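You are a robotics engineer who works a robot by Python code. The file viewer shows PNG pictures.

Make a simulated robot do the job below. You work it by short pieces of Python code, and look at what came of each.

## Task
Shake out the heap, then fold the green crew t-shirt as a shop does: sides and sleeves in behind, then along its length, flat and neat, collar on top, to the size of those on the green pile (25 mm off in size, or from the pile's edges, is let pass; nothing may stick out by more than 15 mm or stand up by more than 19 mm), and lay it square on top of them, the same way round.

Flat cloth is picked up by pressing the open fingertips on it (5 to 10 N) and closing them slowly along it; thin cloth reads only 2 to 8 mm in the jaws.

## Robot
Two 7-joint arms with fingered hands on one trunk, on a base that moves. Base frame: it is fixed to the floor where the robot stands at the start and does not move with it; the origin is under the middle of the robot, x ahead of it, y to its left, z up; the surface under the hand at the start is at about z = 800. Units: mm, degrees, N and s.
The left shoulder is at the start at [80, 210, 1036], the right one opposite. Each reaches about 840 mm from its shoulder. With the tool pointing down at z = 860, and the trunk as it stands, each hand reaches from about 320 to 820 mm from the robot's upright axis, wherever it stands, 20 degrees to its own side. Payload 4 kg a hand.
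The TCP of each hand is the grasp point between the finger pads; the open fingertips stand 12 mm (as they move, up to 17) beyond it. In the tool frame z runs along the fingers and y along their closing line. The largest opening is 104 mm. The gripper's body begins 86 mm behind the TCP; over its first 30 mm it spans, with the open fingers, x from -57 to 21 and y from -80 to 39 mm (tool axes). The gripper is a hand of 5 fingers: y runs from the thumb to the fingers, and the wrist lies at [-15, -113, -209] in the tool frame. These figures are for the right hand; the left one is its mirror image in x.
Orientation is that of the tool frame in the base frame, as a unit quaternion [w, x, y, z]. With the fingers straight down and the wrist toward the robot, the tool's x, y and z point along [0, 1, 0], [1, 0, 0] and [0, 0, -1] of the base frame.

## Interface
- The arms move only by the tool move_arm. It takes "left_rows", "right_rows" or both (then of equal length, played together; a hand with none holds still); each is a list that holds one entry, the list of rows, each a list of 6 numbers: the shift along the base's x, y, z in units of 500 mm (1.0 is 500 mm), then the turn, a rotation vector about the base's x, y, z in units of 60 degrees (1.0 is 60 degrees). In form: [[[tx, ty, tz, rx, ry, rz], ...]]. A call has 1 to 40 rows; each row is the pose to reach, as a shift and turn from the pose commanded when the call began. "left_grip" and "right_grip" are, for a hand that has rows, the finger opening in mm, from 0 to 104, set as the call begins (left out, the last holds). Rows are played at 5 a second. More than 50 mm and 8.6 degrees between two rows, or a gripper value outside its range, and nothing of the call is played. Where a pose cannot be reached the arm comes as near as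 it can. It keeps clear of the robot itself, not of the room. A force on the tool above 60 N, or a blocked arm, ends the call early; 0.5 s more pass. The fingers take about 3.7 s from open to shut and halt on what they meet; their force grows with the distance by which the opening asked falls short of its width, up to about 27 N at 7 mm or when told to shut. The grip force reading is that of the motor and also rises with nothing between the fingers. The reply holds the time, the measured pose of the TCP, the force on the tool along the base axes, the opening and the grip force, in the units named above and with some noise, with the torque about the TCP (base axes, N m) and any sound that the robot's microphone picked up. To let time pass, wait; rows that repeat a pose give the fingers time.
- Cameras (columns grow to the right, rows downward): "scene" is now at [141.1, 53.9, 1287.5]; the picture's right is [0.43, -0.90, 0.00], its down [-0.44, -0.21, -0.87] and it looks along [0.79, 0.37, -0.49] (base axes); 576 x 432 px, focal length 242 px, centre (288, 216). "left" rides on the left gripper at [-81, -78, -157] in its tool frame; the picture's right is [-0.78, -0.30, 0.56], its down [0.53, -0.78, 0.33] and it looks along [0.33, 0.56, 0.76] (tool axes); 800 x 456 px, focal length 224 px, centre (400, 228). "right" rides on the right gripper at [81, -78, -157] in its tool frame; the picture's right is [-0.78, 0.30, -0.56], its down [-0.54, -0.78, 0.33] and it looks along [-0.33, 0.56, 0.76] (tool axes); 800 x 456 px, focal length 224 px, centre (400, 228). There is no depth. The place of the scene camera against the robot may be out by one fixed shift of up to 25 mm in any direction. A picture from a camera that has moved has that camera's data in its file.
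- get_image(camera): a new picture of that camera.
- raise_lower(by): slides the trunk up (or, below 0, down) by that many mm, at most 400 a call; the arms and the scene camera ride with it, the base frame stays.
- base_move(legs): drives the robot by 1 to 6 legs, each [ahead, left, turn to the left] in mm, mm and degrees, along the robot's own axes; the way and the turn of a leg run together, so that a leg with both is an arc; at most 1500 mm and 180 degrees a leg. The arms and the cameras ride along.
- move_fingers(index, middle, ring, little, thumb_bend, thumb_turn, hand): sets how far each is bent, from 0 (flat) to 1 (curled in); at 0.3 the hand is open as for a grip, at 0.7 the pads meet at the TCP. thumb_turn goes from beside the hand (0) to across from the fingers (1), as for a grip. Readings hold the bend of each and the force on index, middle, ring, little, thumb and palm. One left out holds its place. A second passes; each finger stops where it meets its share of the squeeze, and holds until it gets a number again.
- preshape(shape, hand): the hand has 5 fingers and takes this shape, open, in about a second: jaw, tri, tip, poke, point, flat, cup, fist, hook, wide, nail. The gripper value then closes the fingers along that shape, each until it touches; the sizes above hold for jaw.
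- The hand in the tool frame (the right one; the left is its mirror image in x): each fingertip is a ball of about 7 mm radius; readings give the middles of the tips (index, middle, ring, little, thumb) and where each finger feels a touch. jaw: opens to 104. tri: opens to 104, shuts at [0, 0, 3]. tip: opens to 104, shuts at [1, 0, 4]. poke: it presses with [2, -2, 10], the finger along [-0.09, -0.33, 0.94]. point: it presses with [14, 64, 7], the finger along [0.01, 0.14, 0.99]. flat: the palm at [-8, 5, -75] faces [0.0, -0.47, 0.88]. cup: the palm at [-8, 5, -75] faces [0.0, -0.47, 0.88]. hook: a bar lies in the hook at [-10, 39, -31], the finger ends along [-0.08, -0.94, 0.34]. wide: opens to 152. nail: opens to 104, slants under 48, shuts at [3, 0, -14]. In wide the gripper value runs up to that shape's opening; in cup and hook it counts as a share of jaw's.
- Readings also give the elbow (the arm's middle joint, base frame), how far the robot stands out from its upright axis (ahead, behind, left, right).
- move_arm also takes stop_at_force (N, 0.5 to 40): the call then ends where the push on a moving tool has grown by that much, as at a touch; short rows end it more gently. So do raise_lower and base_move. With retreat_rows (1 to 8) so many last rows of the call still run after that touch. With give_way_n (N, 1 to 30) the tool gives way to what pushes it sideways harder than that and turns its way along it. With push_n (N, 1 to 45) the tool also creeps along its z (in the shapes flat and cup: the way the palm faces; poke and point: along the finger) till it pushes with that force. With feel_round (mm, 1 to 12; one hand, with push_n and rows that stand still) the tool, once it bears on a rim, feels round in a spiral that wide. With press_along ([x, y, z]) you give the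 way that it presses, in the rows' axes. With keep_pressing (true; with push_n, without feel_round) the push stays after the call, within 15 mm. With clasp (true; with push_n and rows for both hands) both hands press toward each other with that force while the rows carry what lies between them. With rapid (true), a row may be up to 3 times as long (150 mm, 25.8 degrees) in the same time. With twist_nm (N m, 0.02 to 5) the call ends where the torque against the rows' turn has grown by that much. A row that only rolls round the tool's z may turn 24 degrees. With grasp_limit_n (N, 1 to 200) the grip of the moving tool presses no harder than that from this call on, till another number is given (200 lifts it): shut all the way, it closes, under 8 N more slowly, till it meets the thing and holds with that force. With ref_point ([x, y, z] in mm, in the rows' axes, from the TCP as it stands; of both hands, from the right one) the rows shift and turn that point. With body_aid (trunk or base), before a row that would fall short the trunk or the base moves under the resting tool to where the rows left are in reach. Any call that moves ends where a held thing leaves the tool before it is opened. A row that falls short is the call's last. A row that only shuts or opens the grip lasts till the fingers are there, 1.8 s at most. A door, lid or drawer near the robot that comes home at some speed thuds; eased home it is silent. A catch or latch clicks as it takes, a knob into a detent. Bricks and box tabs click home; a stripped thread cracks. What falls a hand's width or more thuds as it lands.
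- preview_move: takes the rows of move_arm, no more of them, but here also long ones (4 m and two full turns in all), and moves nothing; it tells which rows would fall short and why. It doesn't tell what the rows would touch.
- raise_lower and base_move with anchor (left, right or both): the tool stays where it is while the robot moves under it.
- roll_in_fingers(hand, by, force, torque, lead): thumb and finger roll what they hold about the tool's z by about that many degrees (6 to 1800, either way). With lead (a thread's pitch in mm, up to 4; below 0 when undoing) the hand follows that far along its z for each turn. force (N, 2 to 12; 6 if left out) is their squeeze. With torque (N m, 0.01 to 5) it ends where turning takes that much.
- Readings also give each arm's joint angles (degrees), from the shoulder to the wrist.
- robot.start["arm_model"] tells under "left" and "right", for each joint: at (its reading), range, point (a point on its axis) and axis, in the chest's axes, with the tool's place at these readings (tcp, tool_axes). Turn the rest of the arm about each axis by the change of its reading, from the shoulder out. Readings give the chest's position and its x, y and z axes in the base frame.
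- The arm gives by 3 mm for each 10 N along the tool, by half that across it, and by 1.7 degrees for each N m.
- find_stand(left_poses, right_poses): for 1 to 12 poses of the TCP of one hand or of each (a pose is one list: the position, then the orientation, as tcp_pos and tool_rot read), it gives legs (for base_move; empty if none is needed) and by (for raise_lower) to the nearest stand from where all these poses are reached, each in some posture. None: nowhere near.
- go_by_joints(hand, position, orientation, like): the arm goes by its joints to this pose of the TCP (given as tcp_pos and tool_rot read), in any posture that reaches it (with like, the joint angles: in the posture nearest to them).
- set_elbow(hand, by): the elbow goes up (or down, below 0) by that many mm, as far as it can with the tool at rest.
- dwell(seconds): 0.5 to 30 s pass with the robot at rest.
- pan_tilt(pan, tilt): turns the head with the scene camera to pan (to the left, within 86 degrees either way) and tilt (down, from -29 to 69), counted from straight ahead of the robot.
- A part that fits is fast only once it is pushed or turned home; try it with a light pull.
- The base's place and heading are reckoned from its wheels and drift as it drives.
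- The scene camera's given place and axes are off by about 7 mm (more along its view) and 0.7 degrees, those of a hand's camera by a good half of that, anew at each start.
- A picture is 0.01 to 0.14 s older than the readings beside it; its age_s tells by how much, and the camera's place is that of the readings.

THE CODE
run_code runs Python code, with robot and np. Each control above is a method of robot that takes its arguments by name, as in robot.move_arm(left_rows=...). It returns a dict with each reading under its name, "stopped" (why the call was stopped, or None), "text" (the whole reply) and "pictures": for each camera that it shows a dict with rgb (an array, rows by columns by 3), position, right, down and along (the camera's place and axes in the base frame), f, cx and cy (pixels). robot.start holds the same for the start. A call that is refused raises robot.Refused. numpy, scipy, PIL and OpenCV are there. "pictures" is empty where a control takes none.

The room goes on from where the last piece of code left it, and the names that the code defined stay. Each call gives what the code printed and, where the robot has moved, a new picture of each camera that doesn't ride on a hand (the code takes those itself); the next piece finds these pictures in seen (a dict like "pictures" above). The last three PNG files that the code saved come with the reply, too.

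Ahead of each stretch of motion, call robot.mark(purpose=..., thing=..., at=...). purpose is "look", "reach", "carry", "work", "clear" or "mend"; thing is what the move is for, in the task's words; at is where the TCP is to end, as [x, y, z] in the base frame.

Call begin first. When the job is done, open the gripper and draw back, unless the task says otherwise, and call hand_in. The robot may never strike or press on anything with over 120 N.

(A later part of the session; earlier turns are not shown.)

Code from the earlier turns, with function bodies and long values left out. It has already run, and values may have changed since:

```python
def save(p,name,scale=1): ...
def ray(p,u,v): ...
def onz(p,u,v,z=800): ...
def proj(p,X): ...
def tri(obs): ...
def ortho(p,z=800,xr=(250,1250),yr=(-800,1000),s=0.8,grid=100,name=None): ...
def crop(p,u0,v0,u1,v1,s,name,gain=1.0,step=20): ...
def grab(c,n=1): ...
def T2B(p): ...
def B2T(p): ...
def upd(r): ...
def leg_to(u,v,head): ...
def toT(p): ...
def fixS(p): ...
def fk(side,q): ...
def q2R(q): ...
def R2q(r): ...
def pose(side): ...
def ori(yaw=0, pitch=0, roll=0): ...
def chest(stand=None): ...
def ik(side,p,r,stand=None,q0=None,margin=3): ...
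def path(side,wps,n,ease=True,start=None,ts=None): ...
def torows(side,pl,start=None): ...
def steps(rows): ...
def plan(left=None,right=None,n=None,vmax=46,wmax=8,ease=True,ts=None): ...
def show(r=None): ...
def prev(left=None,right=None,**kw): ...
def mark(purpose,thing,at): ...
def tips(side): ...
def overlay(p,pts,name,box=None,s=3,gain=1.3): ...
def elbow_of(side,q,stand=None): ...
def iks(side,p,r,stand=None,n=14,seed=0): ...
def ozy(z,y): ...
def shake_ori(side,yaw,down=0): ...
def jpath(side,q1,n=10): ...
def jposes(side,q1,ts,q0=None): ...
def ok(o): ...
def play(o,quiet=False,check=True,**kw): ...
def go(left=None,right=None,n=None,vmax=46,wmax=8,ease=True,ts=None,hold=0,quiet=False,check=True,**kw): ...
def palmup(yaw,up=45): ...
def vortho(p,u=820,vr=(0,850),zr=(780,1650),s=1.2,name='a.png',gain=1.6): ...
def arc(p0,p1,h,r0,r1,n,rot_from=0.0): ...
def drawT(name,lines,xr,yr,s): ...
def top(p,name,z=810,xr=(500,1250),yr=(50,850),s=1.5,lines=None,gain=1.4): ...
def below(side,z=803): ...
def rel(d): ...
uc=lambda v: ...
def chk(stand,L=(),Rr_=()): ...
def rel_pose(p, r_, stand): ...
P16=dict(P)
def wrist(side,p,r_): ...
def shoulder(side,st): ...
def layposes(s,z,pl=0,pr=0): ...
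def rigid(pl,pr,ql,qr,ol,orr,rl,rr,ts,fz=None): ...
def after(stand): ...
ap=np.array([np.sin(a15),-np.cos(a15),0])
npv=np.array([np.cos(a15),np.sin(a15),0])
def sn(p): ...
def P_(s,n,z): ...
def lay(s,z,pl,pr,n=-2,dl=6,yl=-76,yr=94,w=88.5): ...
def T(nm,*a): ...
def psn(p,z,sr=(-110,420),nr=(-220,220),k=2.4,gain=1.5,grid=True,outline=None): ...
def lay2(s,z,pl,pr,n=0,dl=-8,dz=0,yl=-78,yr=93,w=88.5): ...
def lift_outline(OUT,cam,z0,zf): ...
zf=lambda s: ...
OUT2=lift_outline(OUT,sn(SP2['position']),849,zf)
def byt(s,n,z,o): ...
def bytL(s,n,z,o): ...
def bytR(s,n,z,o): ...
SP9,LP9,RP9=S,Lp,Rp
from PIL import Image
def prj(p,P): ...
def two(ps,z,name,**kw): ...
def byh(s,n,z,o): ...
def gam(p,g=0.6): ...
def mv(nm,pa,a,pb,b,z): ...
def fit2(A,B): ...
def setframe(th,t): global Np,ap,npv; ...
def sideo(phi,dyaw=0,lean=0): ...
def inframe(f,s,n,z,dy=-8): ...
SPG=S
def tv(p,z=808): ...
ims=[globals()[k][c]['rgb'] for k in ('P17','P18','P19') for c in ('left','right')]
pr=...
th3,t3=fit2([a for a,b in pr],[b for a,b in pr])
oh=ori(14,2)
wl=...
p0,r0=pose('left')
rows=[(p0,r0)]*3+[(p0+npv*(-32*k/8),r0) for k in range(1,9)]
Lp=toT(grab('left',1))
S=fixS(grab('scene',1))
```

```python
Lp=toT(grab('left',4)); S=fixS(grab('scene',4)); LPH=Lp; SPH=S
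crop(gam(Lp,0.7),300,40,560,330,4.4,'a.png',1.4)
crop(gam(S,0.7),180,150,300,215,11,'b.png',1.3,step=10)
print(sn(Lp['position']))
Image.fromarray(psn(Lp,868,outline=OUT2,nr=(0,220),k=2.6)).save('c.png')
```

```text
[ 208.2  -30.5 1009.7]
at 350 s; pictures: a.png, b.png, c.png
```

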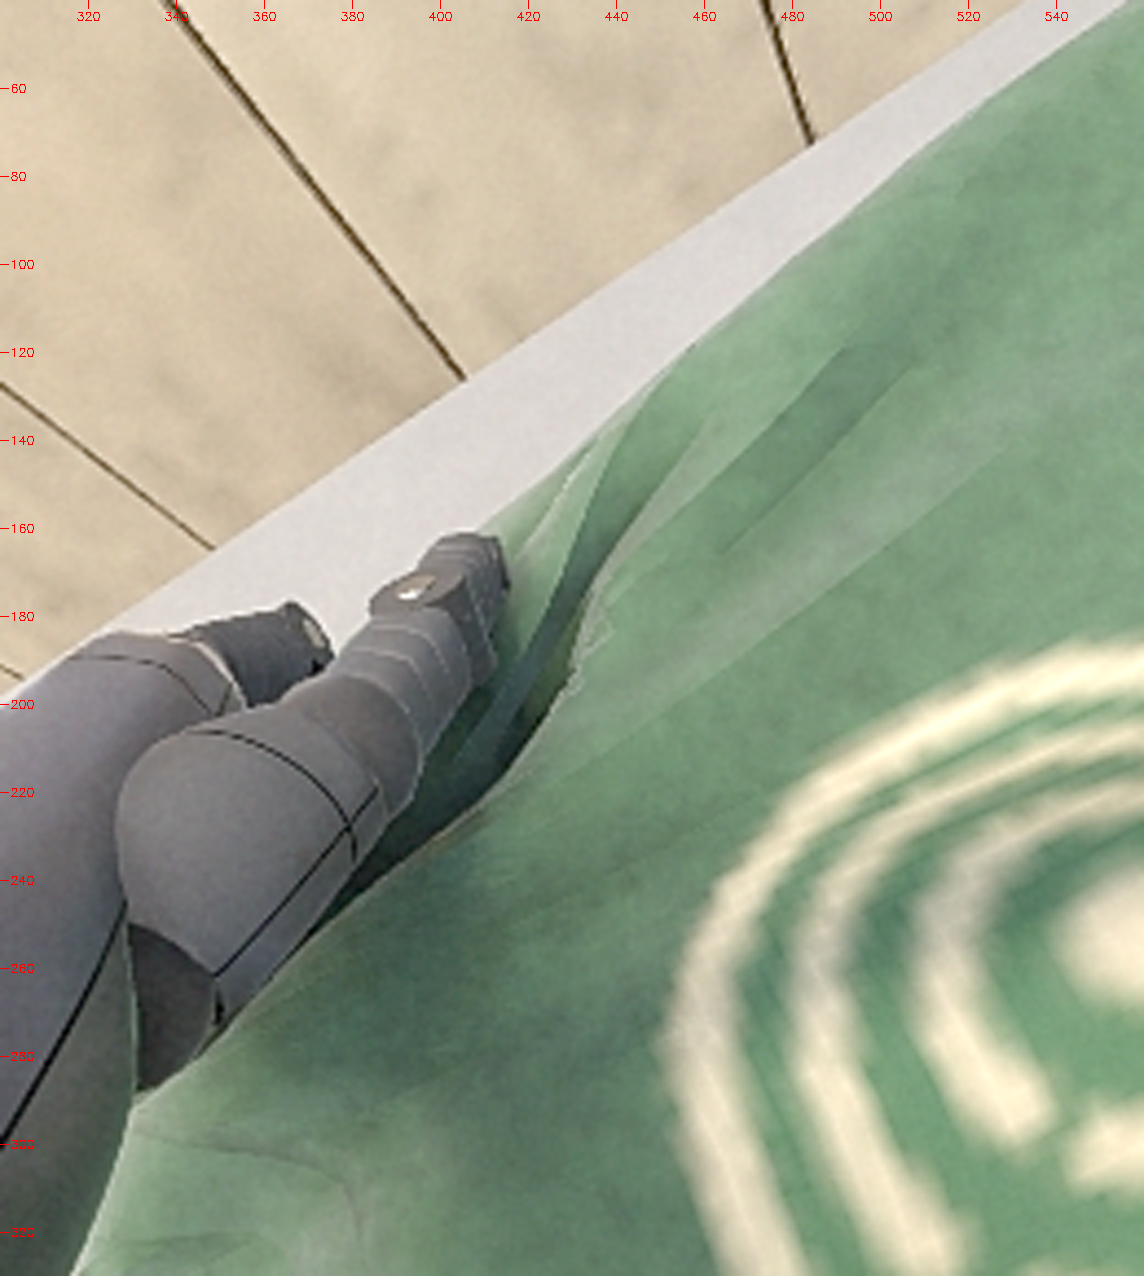

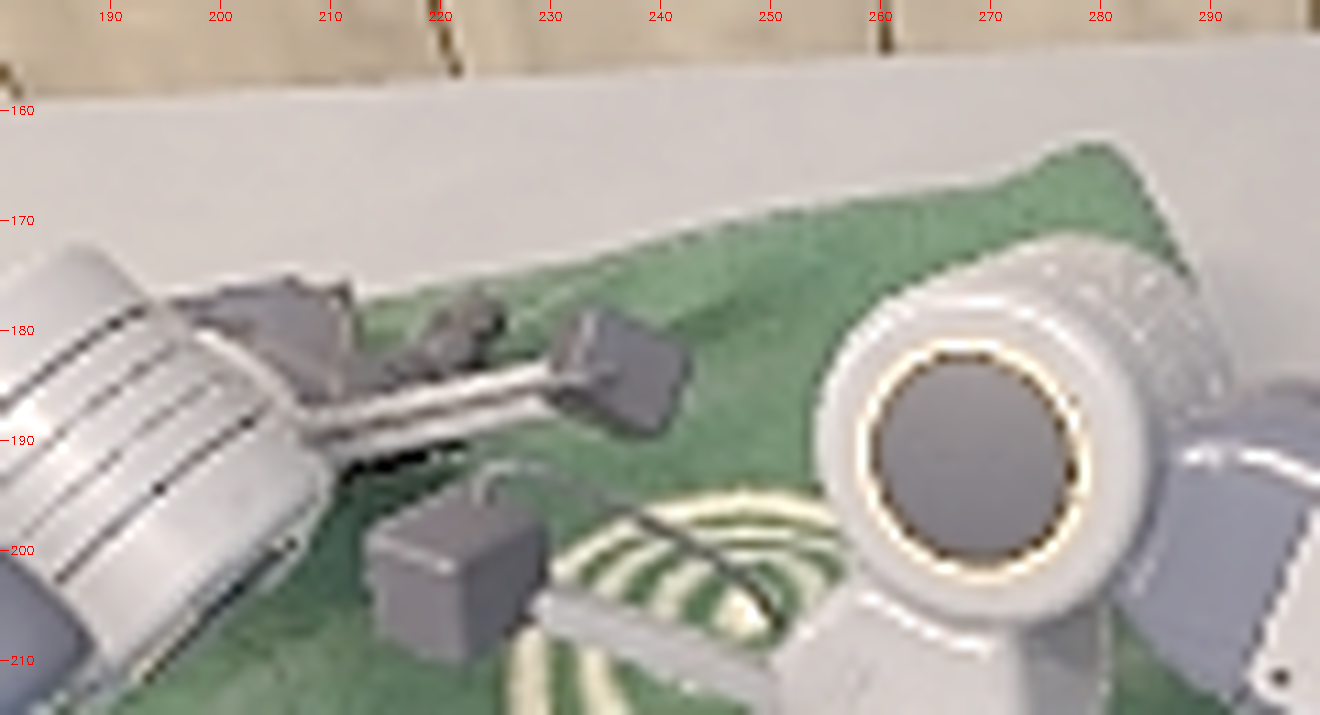

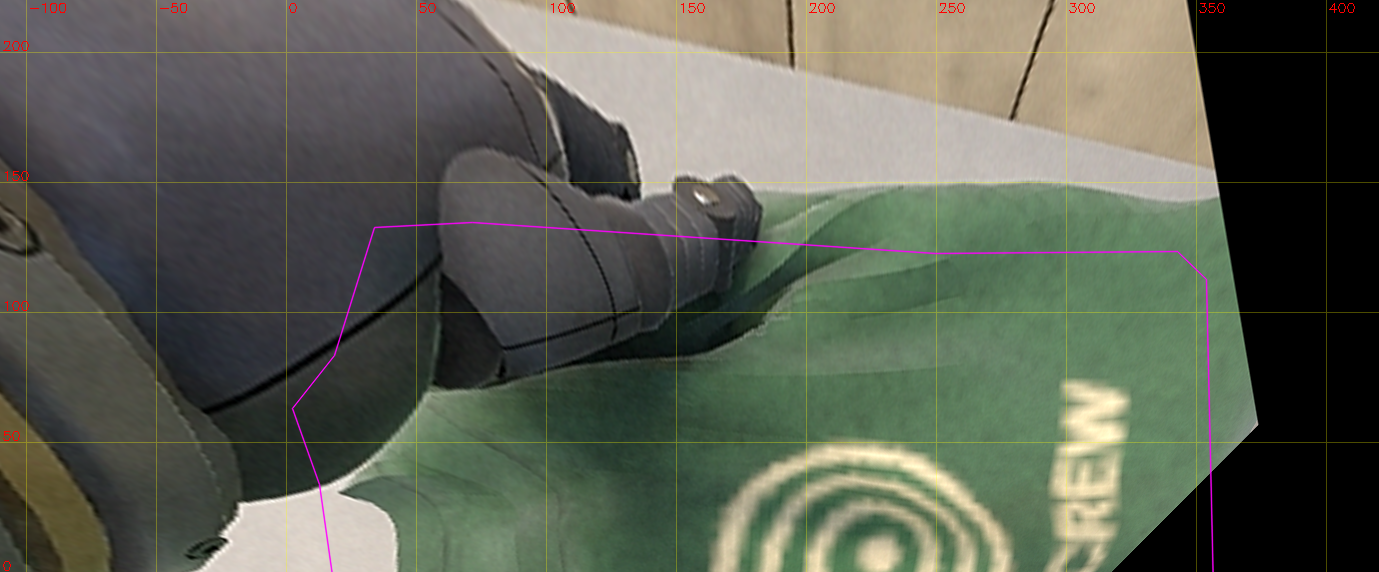

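```python
wl=[byh(120,92,884,oh),byh(145,110,888,oh),byh(172,121,884,oh),byh(174,121,876,oh)]
mark('mend','far flap of the hem half of the green t-shirt, drawn in',wl[-1][0])
r=go(left=wl,n=9)
print(np.array([sn(t) for t in tips('left')]))
Lp=toT(grab('left',2)); S=fixS(grab('scene',2))
crop(gam(Lp,0.7),240,100,520,380,4,'a.png',1.4)
crop(gam(S,0.7),160,150,300,215,10,'b.png',1.3,step=10)
Image.fromarray(np.vstack([psn(Lp,868,outline=OUT2,nr=(0,220),k=2.4),psn(S,868,outline=OUT2,nr=(0,220),k=2.4)])).save('c.png')
```

```text
t 352.1 stopped None
left [1111.5 -204.1  860.6] z [0.02, 0.01, -1.0] y [0.97, 0.25, 0.03] F [-0.2  1.4 -0.1] open 40.0 grip 0.1 ff [0.1, 0.1, 0.0, 0.0, 0.0, 0.0] q [-10.0, 65.0, -82.0, 43.0, 34.0, -52.0, 58.0]
right [ 803.9 -267.1  897.4] z [-0.91, 0.07, -0.41] y [0.39, 0.51, -0.77] F [1.4 0.3 1.5] open 0.0 grip 0.1 ff [0.0, 0.0, 0.1, 0.0, 0.0, 0.0] q [49.0, 36.0, -82.0, 92.0, 74.0, -90.0, 46.0]
chest [ 506.8 -376.5 1261. ]
["left joints allow a turn about the tool's z of: [60.0, -40.0]"]
[[192.3 115.4 878.6]
 [174.7 119.2 872. ]
 [155.9 112.9 876.9]
 [136.1 103.5 891. ]
 [233.7 130.6 903.4]]
at 352 s; pictures: scene, a.png, b.png, c.png
```

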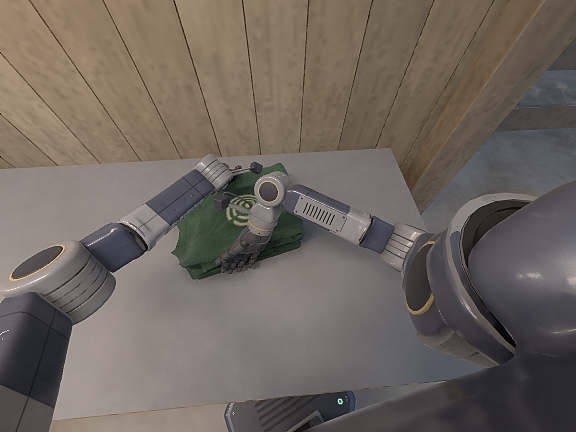

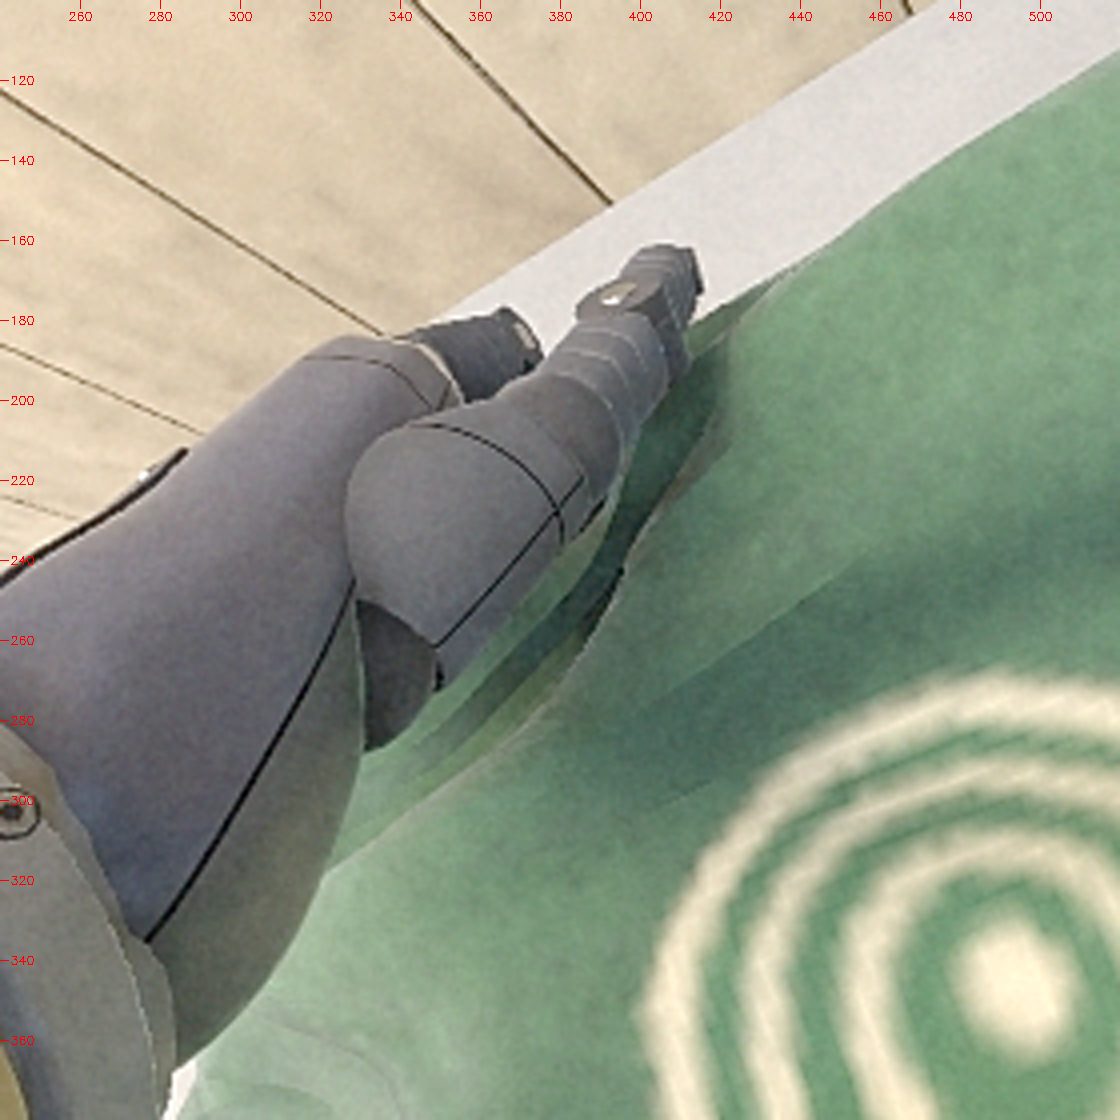

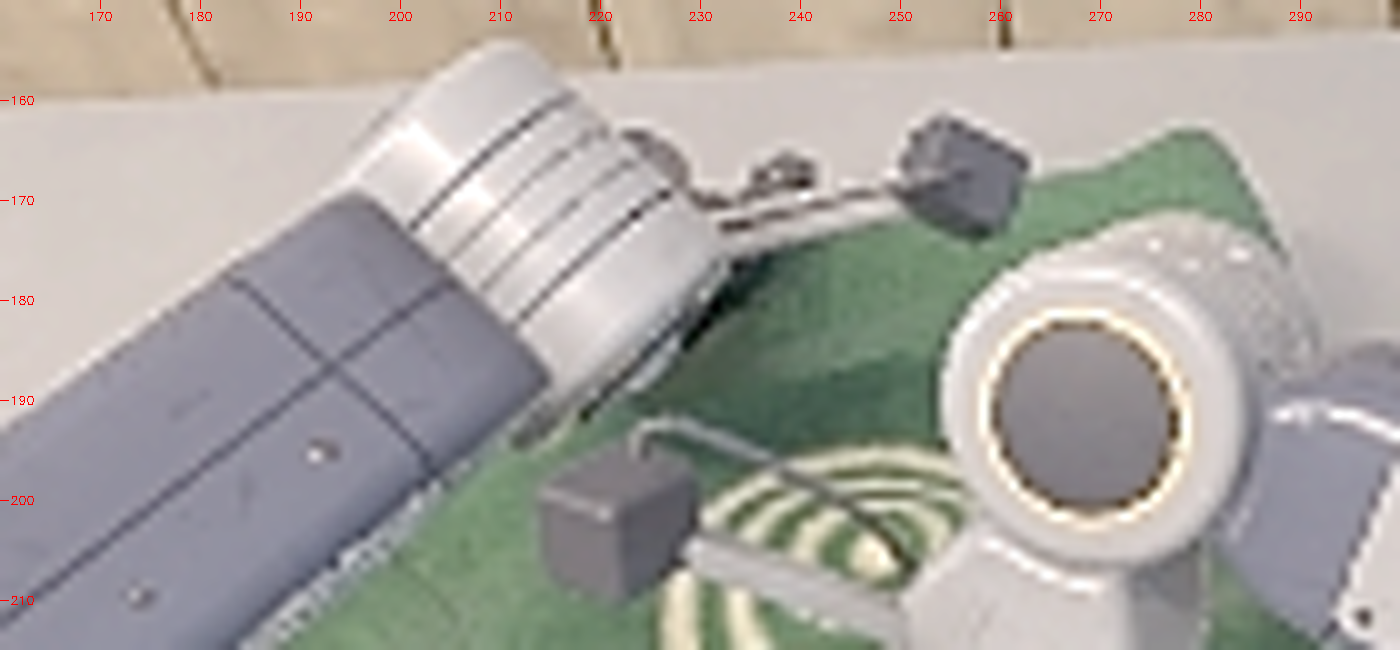

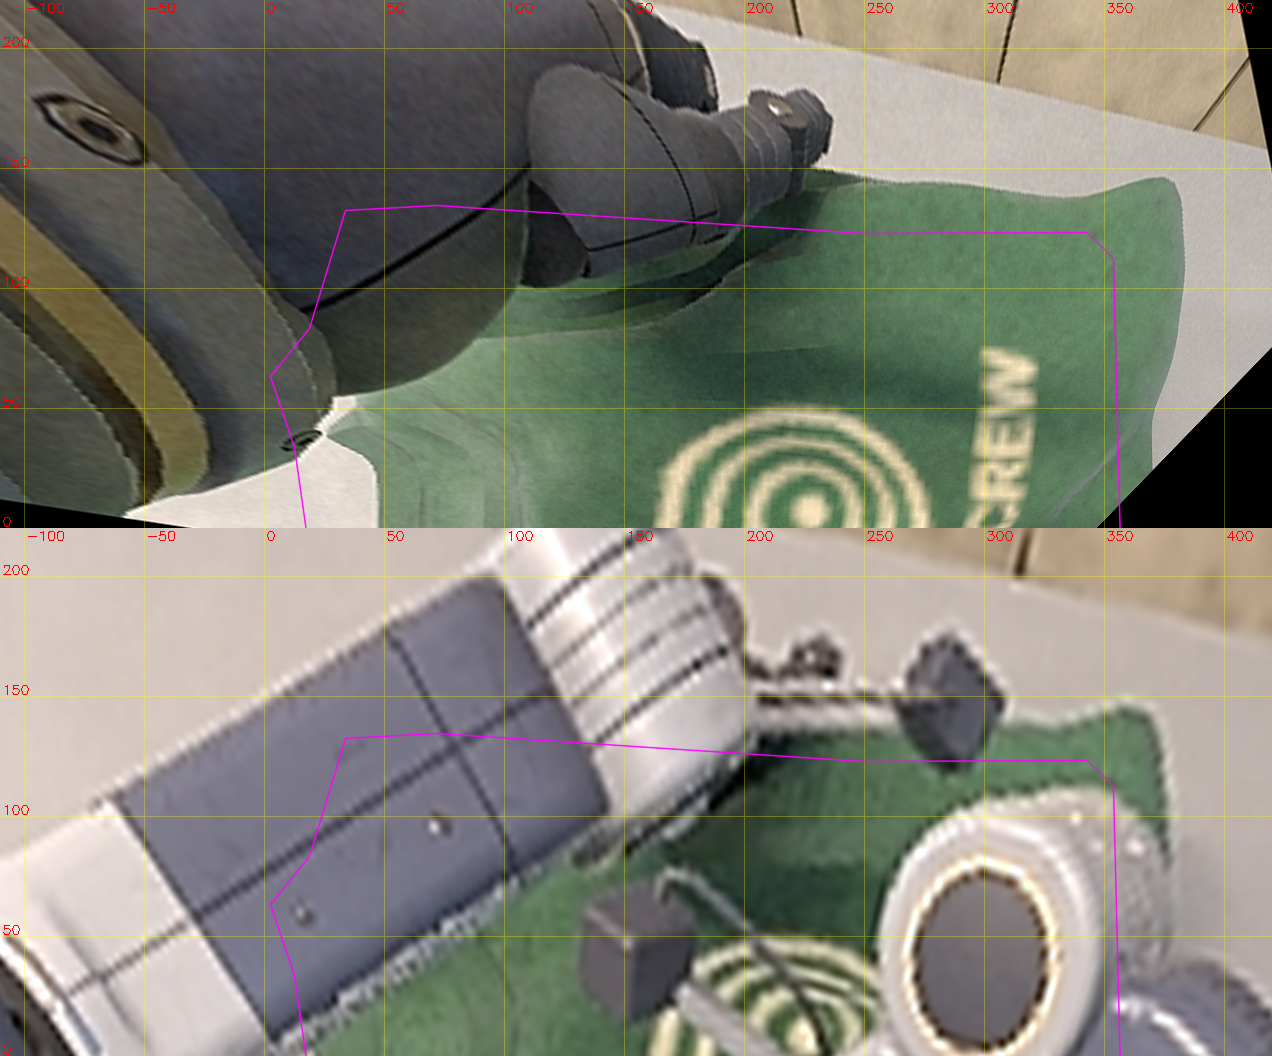

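```python
mark('mend','far flap of the hem half of the green t-shirt, drawn in',byh(174,88,869,oh)[0])
p0,r0=pose('left')
rows=[(p0,r0)]*3+[(p0+npv*(-32*k/8),r0) for k in range(1,9)]
r=play({'left_rows':[torows('left',rows)]},push_n=5,press_along=[0,0,-1])
print(np.array([sn(t) for t in tips('left')]))
Lp=toT(grab('left',2)); S=fixS(grab('scene',2)); Rp=toT(grab('right',1))
crop(gam(Lp,0.7),240,60,520,340,4,'a.png',1.4)
crop(gam(S,0.7),160,150,300,215,10,'b.png',1.3,step=10)
Image.fromarray(np.vstack([psn(Lp,868,outline=OUT2,nr=(0,220),k=2.4),psn(S,868,outline=OUT2,nr=(0,220),k=2.4)])).save('c.png')
```

```text
t 354.9 stopped None
left [1082.4 -212.3  856.9] z [0.03, 0.01, -1.0] y [0.97, 0.25, 0.04] F [4.8 1.5 5.5] open 40.0 grip 0.1 ff [0.1, 0.0, 0.0, 0.0, 0.0, 0.0] q [-6.0, 62.0, -84.0, 53.0, 28.0, -56.0, 64.0]
right [ 803.8 -267.3  897.5] z [-0.91, 0.07, -0.41] y [0.39, 0.51, -0.77] F [1.4 0.3 1.5] open 0.0 grip 0.1 ff [0.0, 0.0, 0.1, 0.0, 0.0, 0.0] q [49.0, 36.0, -82.0, 92.0, 74.0, -90.0, 46.0]
chest [ 506.5 -376.7 1261. ]
["left joints allow a turn about the tool's z of: [80.0, -30.0]"]
[[192.7  84.9 875.2]
 [175.1  88.9 868.7]
 [156.4  82.5 873.6]
 [136.6  73.  887.6]
 [234.2  99.9 900.2]]
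at 356 s; pictures: scene, a.png, b.png, c.png
```

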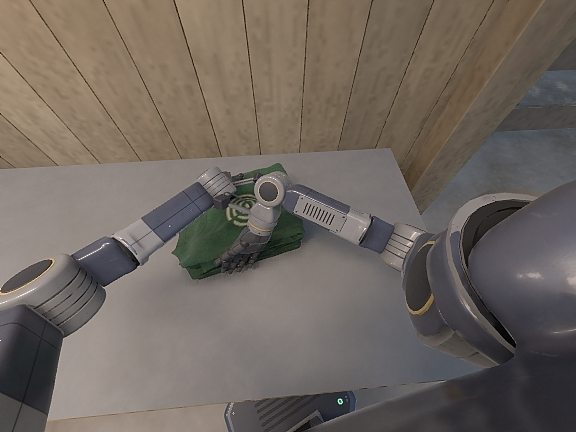

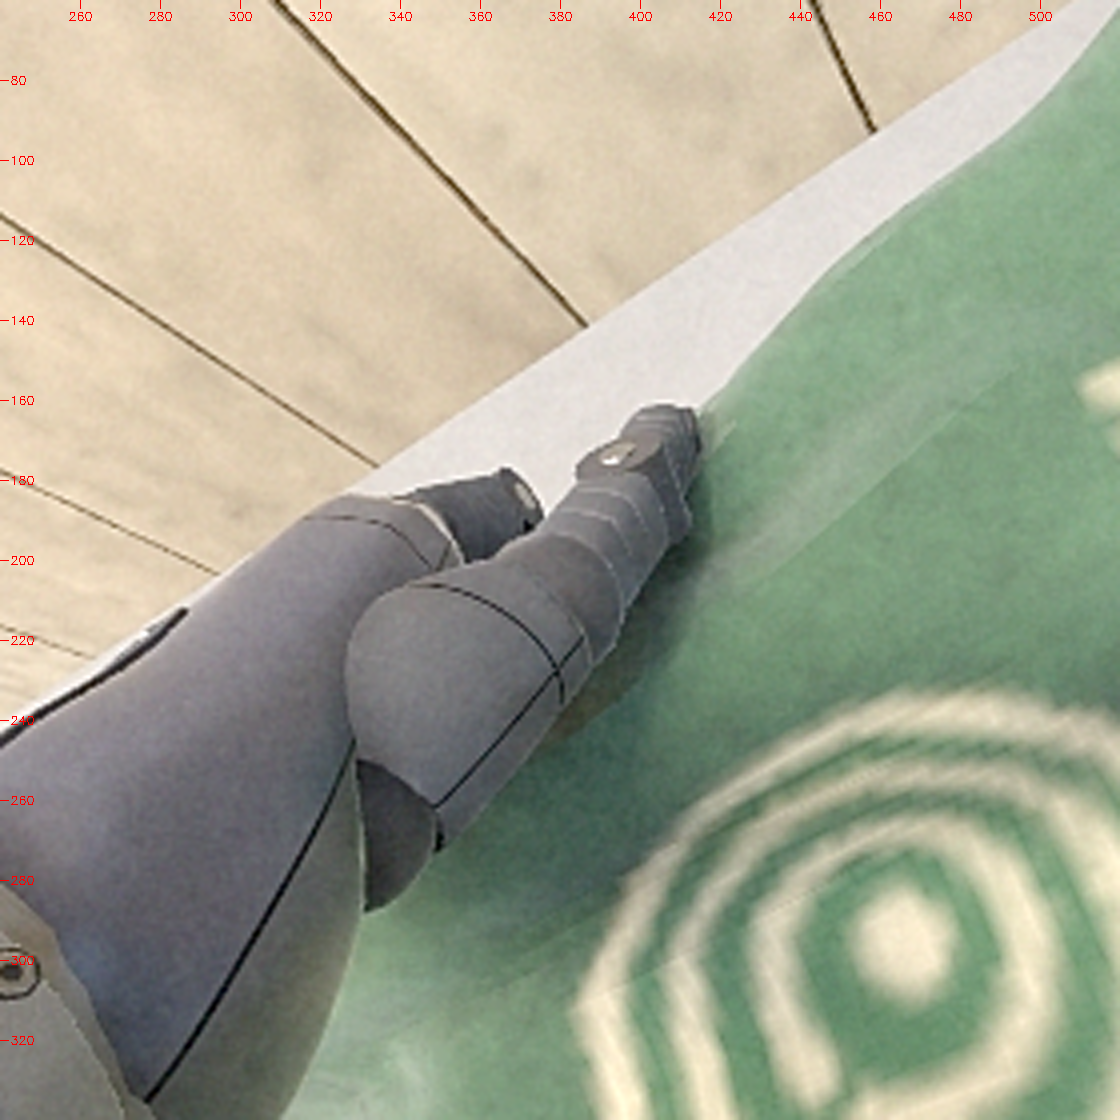

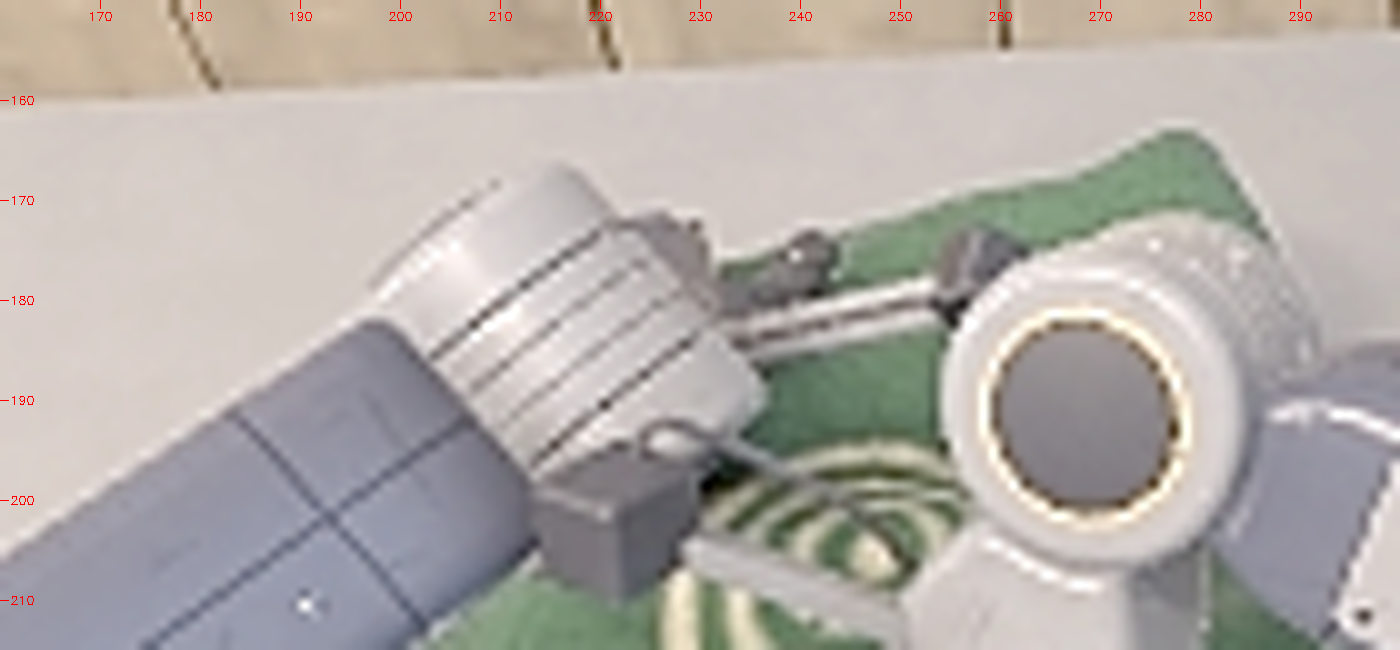

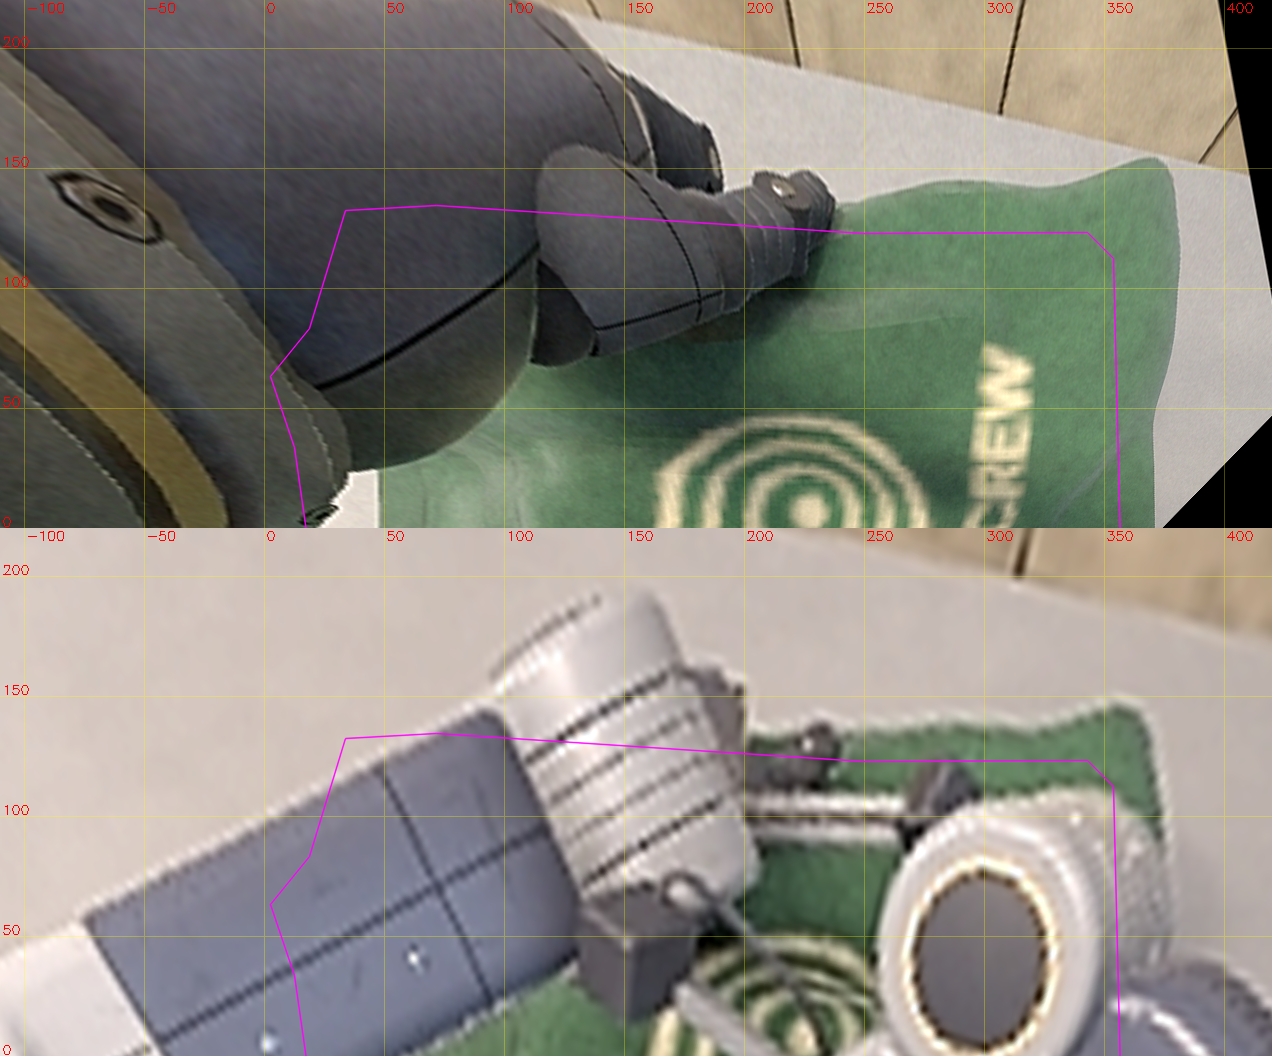

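```python
wl=[byh(175,92,886,oh),byh(165,135,896,oh),byh(120,185,905,ori(22,-4))]
mark('mend','far edge of the green t-shirt',wl[-1][0])
r=go(left=wl,n=9)
Lp=toT(grab('left',2)); S=fixS(grab('scene',2)); Rp=toT(grab('right',1)); LPI=Lp; SPI=S
print(sn(Lp['position']))
Image.fromarray(Lp['rgb']).resize((1600,912),Image.LANCZOS).save('a.png')
crop(gam(S,0.7),160,150,300,215,10,'b.png',1.3,step=10)
Image.fromarray(np.vstack([psn(Lp,866,outline=OUT2,nr=(0,220),k=2.4),psn(S,866,outline=OUT2,nr=(0,220),k=2.4)])).save('c.png')
```

```text
t 359.1 stopped None
left [1160.5 -139.4  892.6] z [-0.08, -0.03, -1.0] y [0.93, 0.37, -0.08] F [0.7 0.3 0.5] open 40.0 grip 0.1 ff [0.0, 0.0, 0.0, 0.0, 0.0, 0.0] q [-22.0, 74.0, -69.0, 8.0, 48.0, -49.0, 35.0]
right [ 804.  -267.2  897.5] z [-0.91, 0.07, -0.41] y [0.39, 0.51, -0.77] F [1.5 0.3 1.5] open 0.0 grip 0.0 ff [0.1, 0.0, 0.0, 0.1, 0.0, 0.0] q [49.0, 36.0, -82.0, 92.0, 74.0, -90.0, 46.0]
chest [ 506.9 -376.4 1261. ]
["left joints allow a turn about the tool's z of: [30.0, 0.0]"]
[ 221.8   92.1 1055. ]
at 359 s; pictures: scene, a.png, b.png, c.png
```

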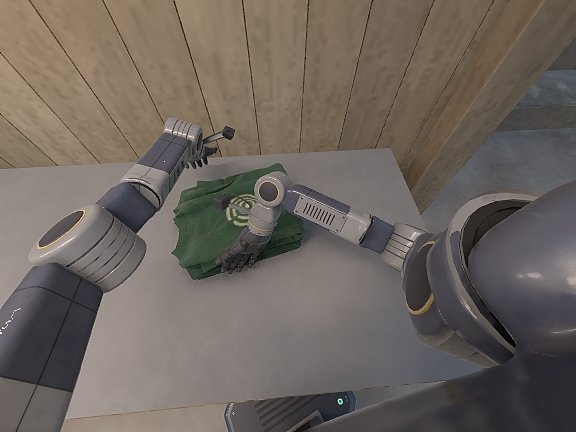

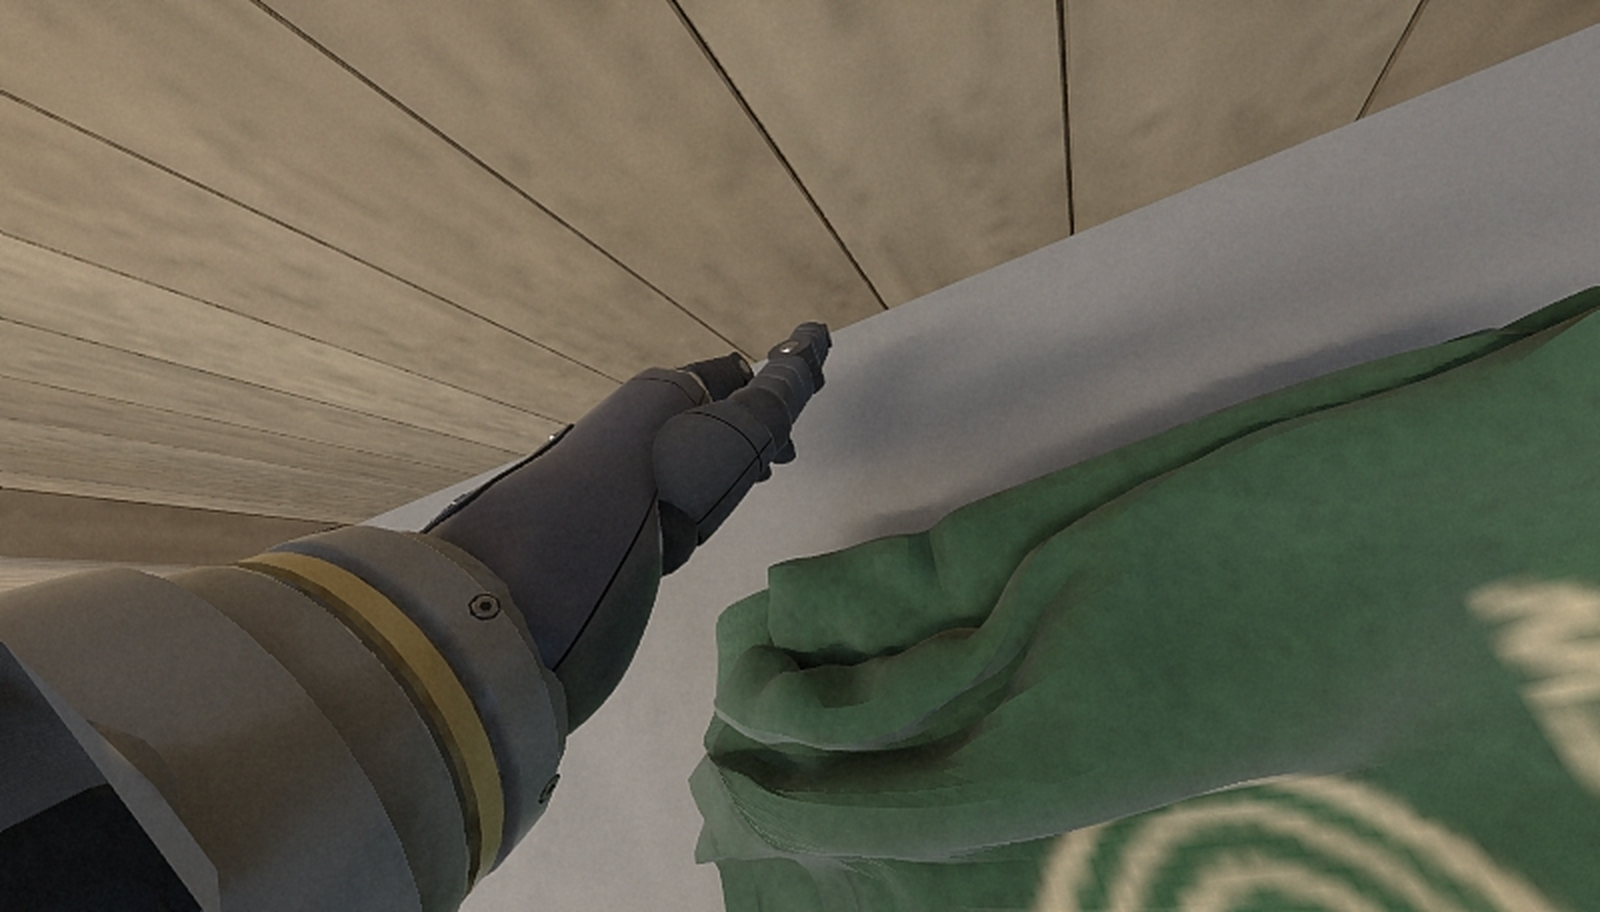

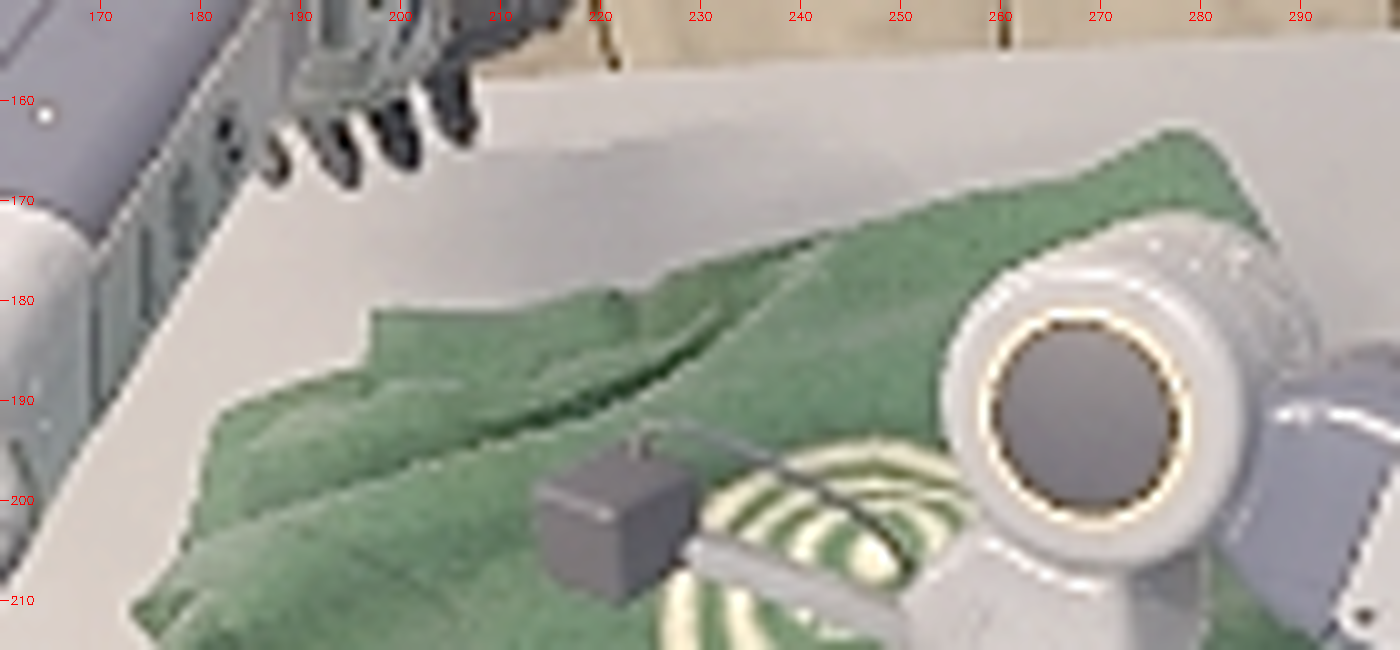

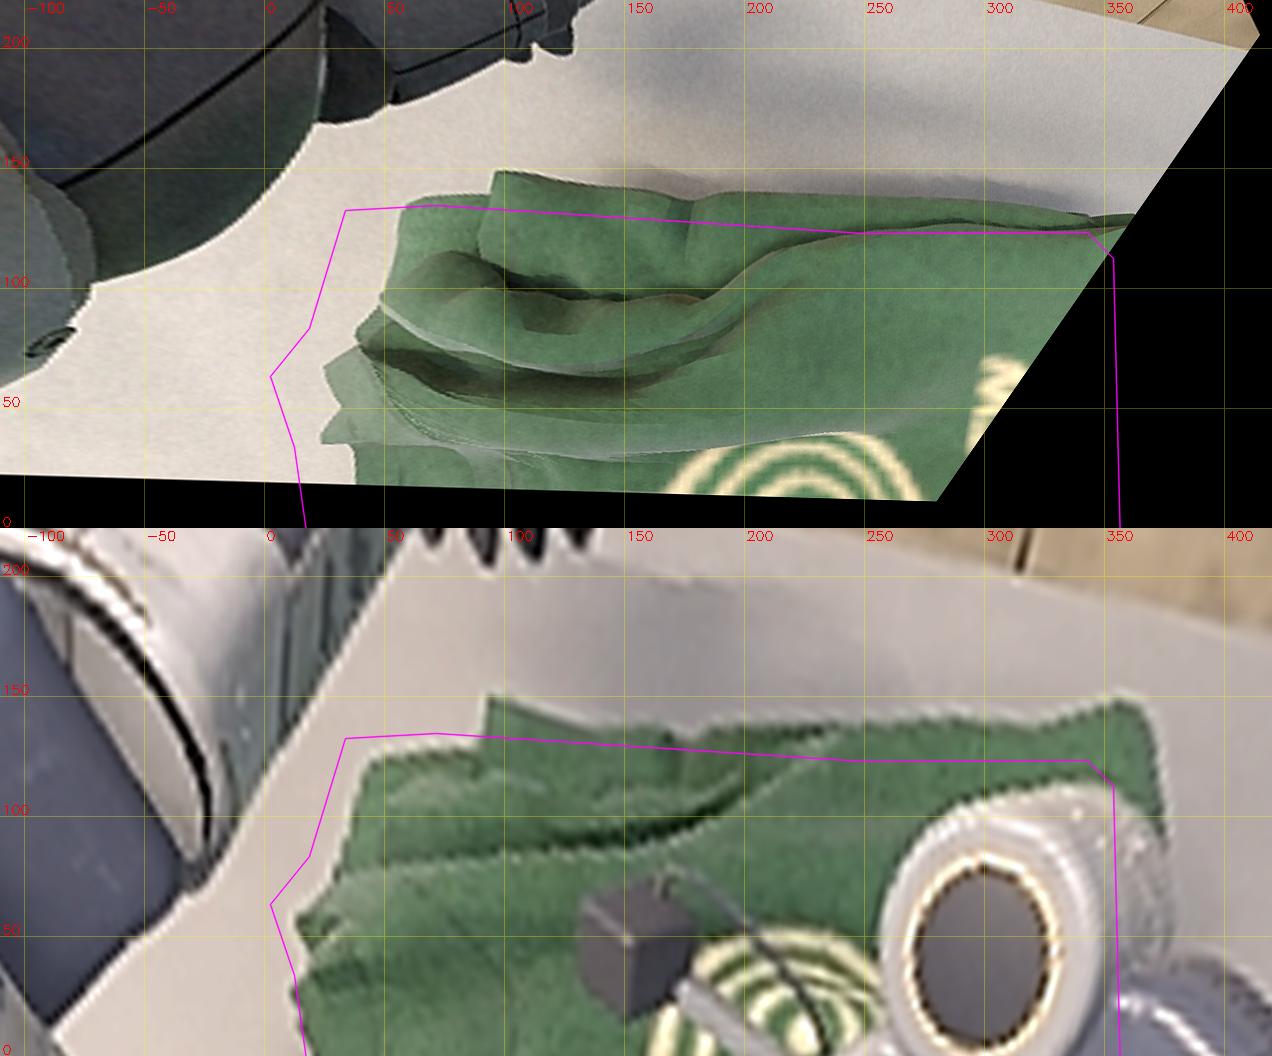

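```python
wl=[byh(112,150,892,ori(17,0)),byh(110,126,882,oh),byh(110,124,875,oh)]
mark('mend','far corner of the hem of the green t-shirt, drawn in',byh(108,102,869,oh)[0])
r=go(left=wl,n=8,quiet=True)
print(np.array([sn(t) for t in tips('left')])[:3])
p0,r0=pose('left')
rows=[(p0,r0)]*3+[(p0+(npv*-22+ap*-2)*k/6,r0) for k in range(1,7)]
r=play({'left_rows':[torows('left',rows)]},push_n=5,press_along=[0,0,-1])
print(np.array([sn(t) for t in tips('left')])[:3])
wl=[byh(108,105,888,oh),byh(108,140,900,oh),byh(100,165,915,ori(22,-2))]
r=go(left=wl,n=8)
Lp=toT(grab('left',2)); S=fixS(grab('scene',2)); LPJ=Lp; SPJ=S
print(sn(Lp['position']))
Image.fromarray(Lp['rgb']).resize((1600,912),Image.LANCZOS).save('a.png')
crop(gam(S,0.7),160,150,300,235,10,'b.png',1.3,step=10)
Image.fromarray(np.vstack([psn(Lp,866,outline=OUT2,nr=(-20,200),k=2.4),psn(S,866,outline=OUT2,nr=(-20,200),k=2.4)])).save('c.png')
```

```text
[[128.3 118.8 880.3]
 [110.8 124.5 874.3]
 [ 92.4 117.9 879.7]]
t 364.1 stopped None
left [1081.1 -144.3  857.1] z [0.05, 0.01, -1.0] y [0.97, 0.24, 0.05] F [4.1 2.3 5.2] open 40.0 grip 0.1 ff [0.0, 0.1, 0.1, 0.0, 0.0, 0.1] q [4.0, 60.0, -83.0, 56.0, 29.0, -52.0, 56.0]
right [ 803.7 -267.1  897.5] z [-0.91, 0.07, -0.41] y [0.39, 0.51, -0.77] F [2.  0.7 2.4] open 0.0 grip 0.0 ff [0.0, 0.0, 0.0, 0.0, 0.0, 0.1] q [49.0, 36.0, -82.0, 92.0, 74.0, -90.0, 46.0]
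chest [ 506.3 -376.5 1261.2]
["left joints allow a turn about the tool's z of: [80.0, -70.0]"]
[[126.5  99.7 874.4]
 [109.  105.5 868.5]
 [ 90.6  98.9 873.8]]
t 366.5 stopped None
left [1135.7 -126.4  901.4] z [-0.05, -0.01, -1.0] y [0.92, 0.38, -0.05] F [ 2.2  0.6 -0.5] open 40.0 grip 0.1 ff [0.1, 0.1, 0.0, 0.0, 0.0, 0.0] q [-9.0, 70.0, -74.0, 33.0, 41.0, -56.0, 47.0]
right [ 803.9 -267.   897.5] z [-0.91, 0.07, -0.41] y [0.39, 0.51, -0.77] F [1.7 0.5 2.3] open 0.0 grip 0.2 ff [0.0, 0.0, 0.0, 0.0, 0.0, 0.0] q [49.0, 36.0, -82.0, 92.0, 74.0, -90.0, 46.0]
chest [ 506.9 -376.3 1261.1]
["left joints allow a turn about the tool's z of: [50.0, -30.0]"]
[ 204.6   66.9 1060.7]
at 368 s; pictures: scene, a.png, b.png, c.png
```

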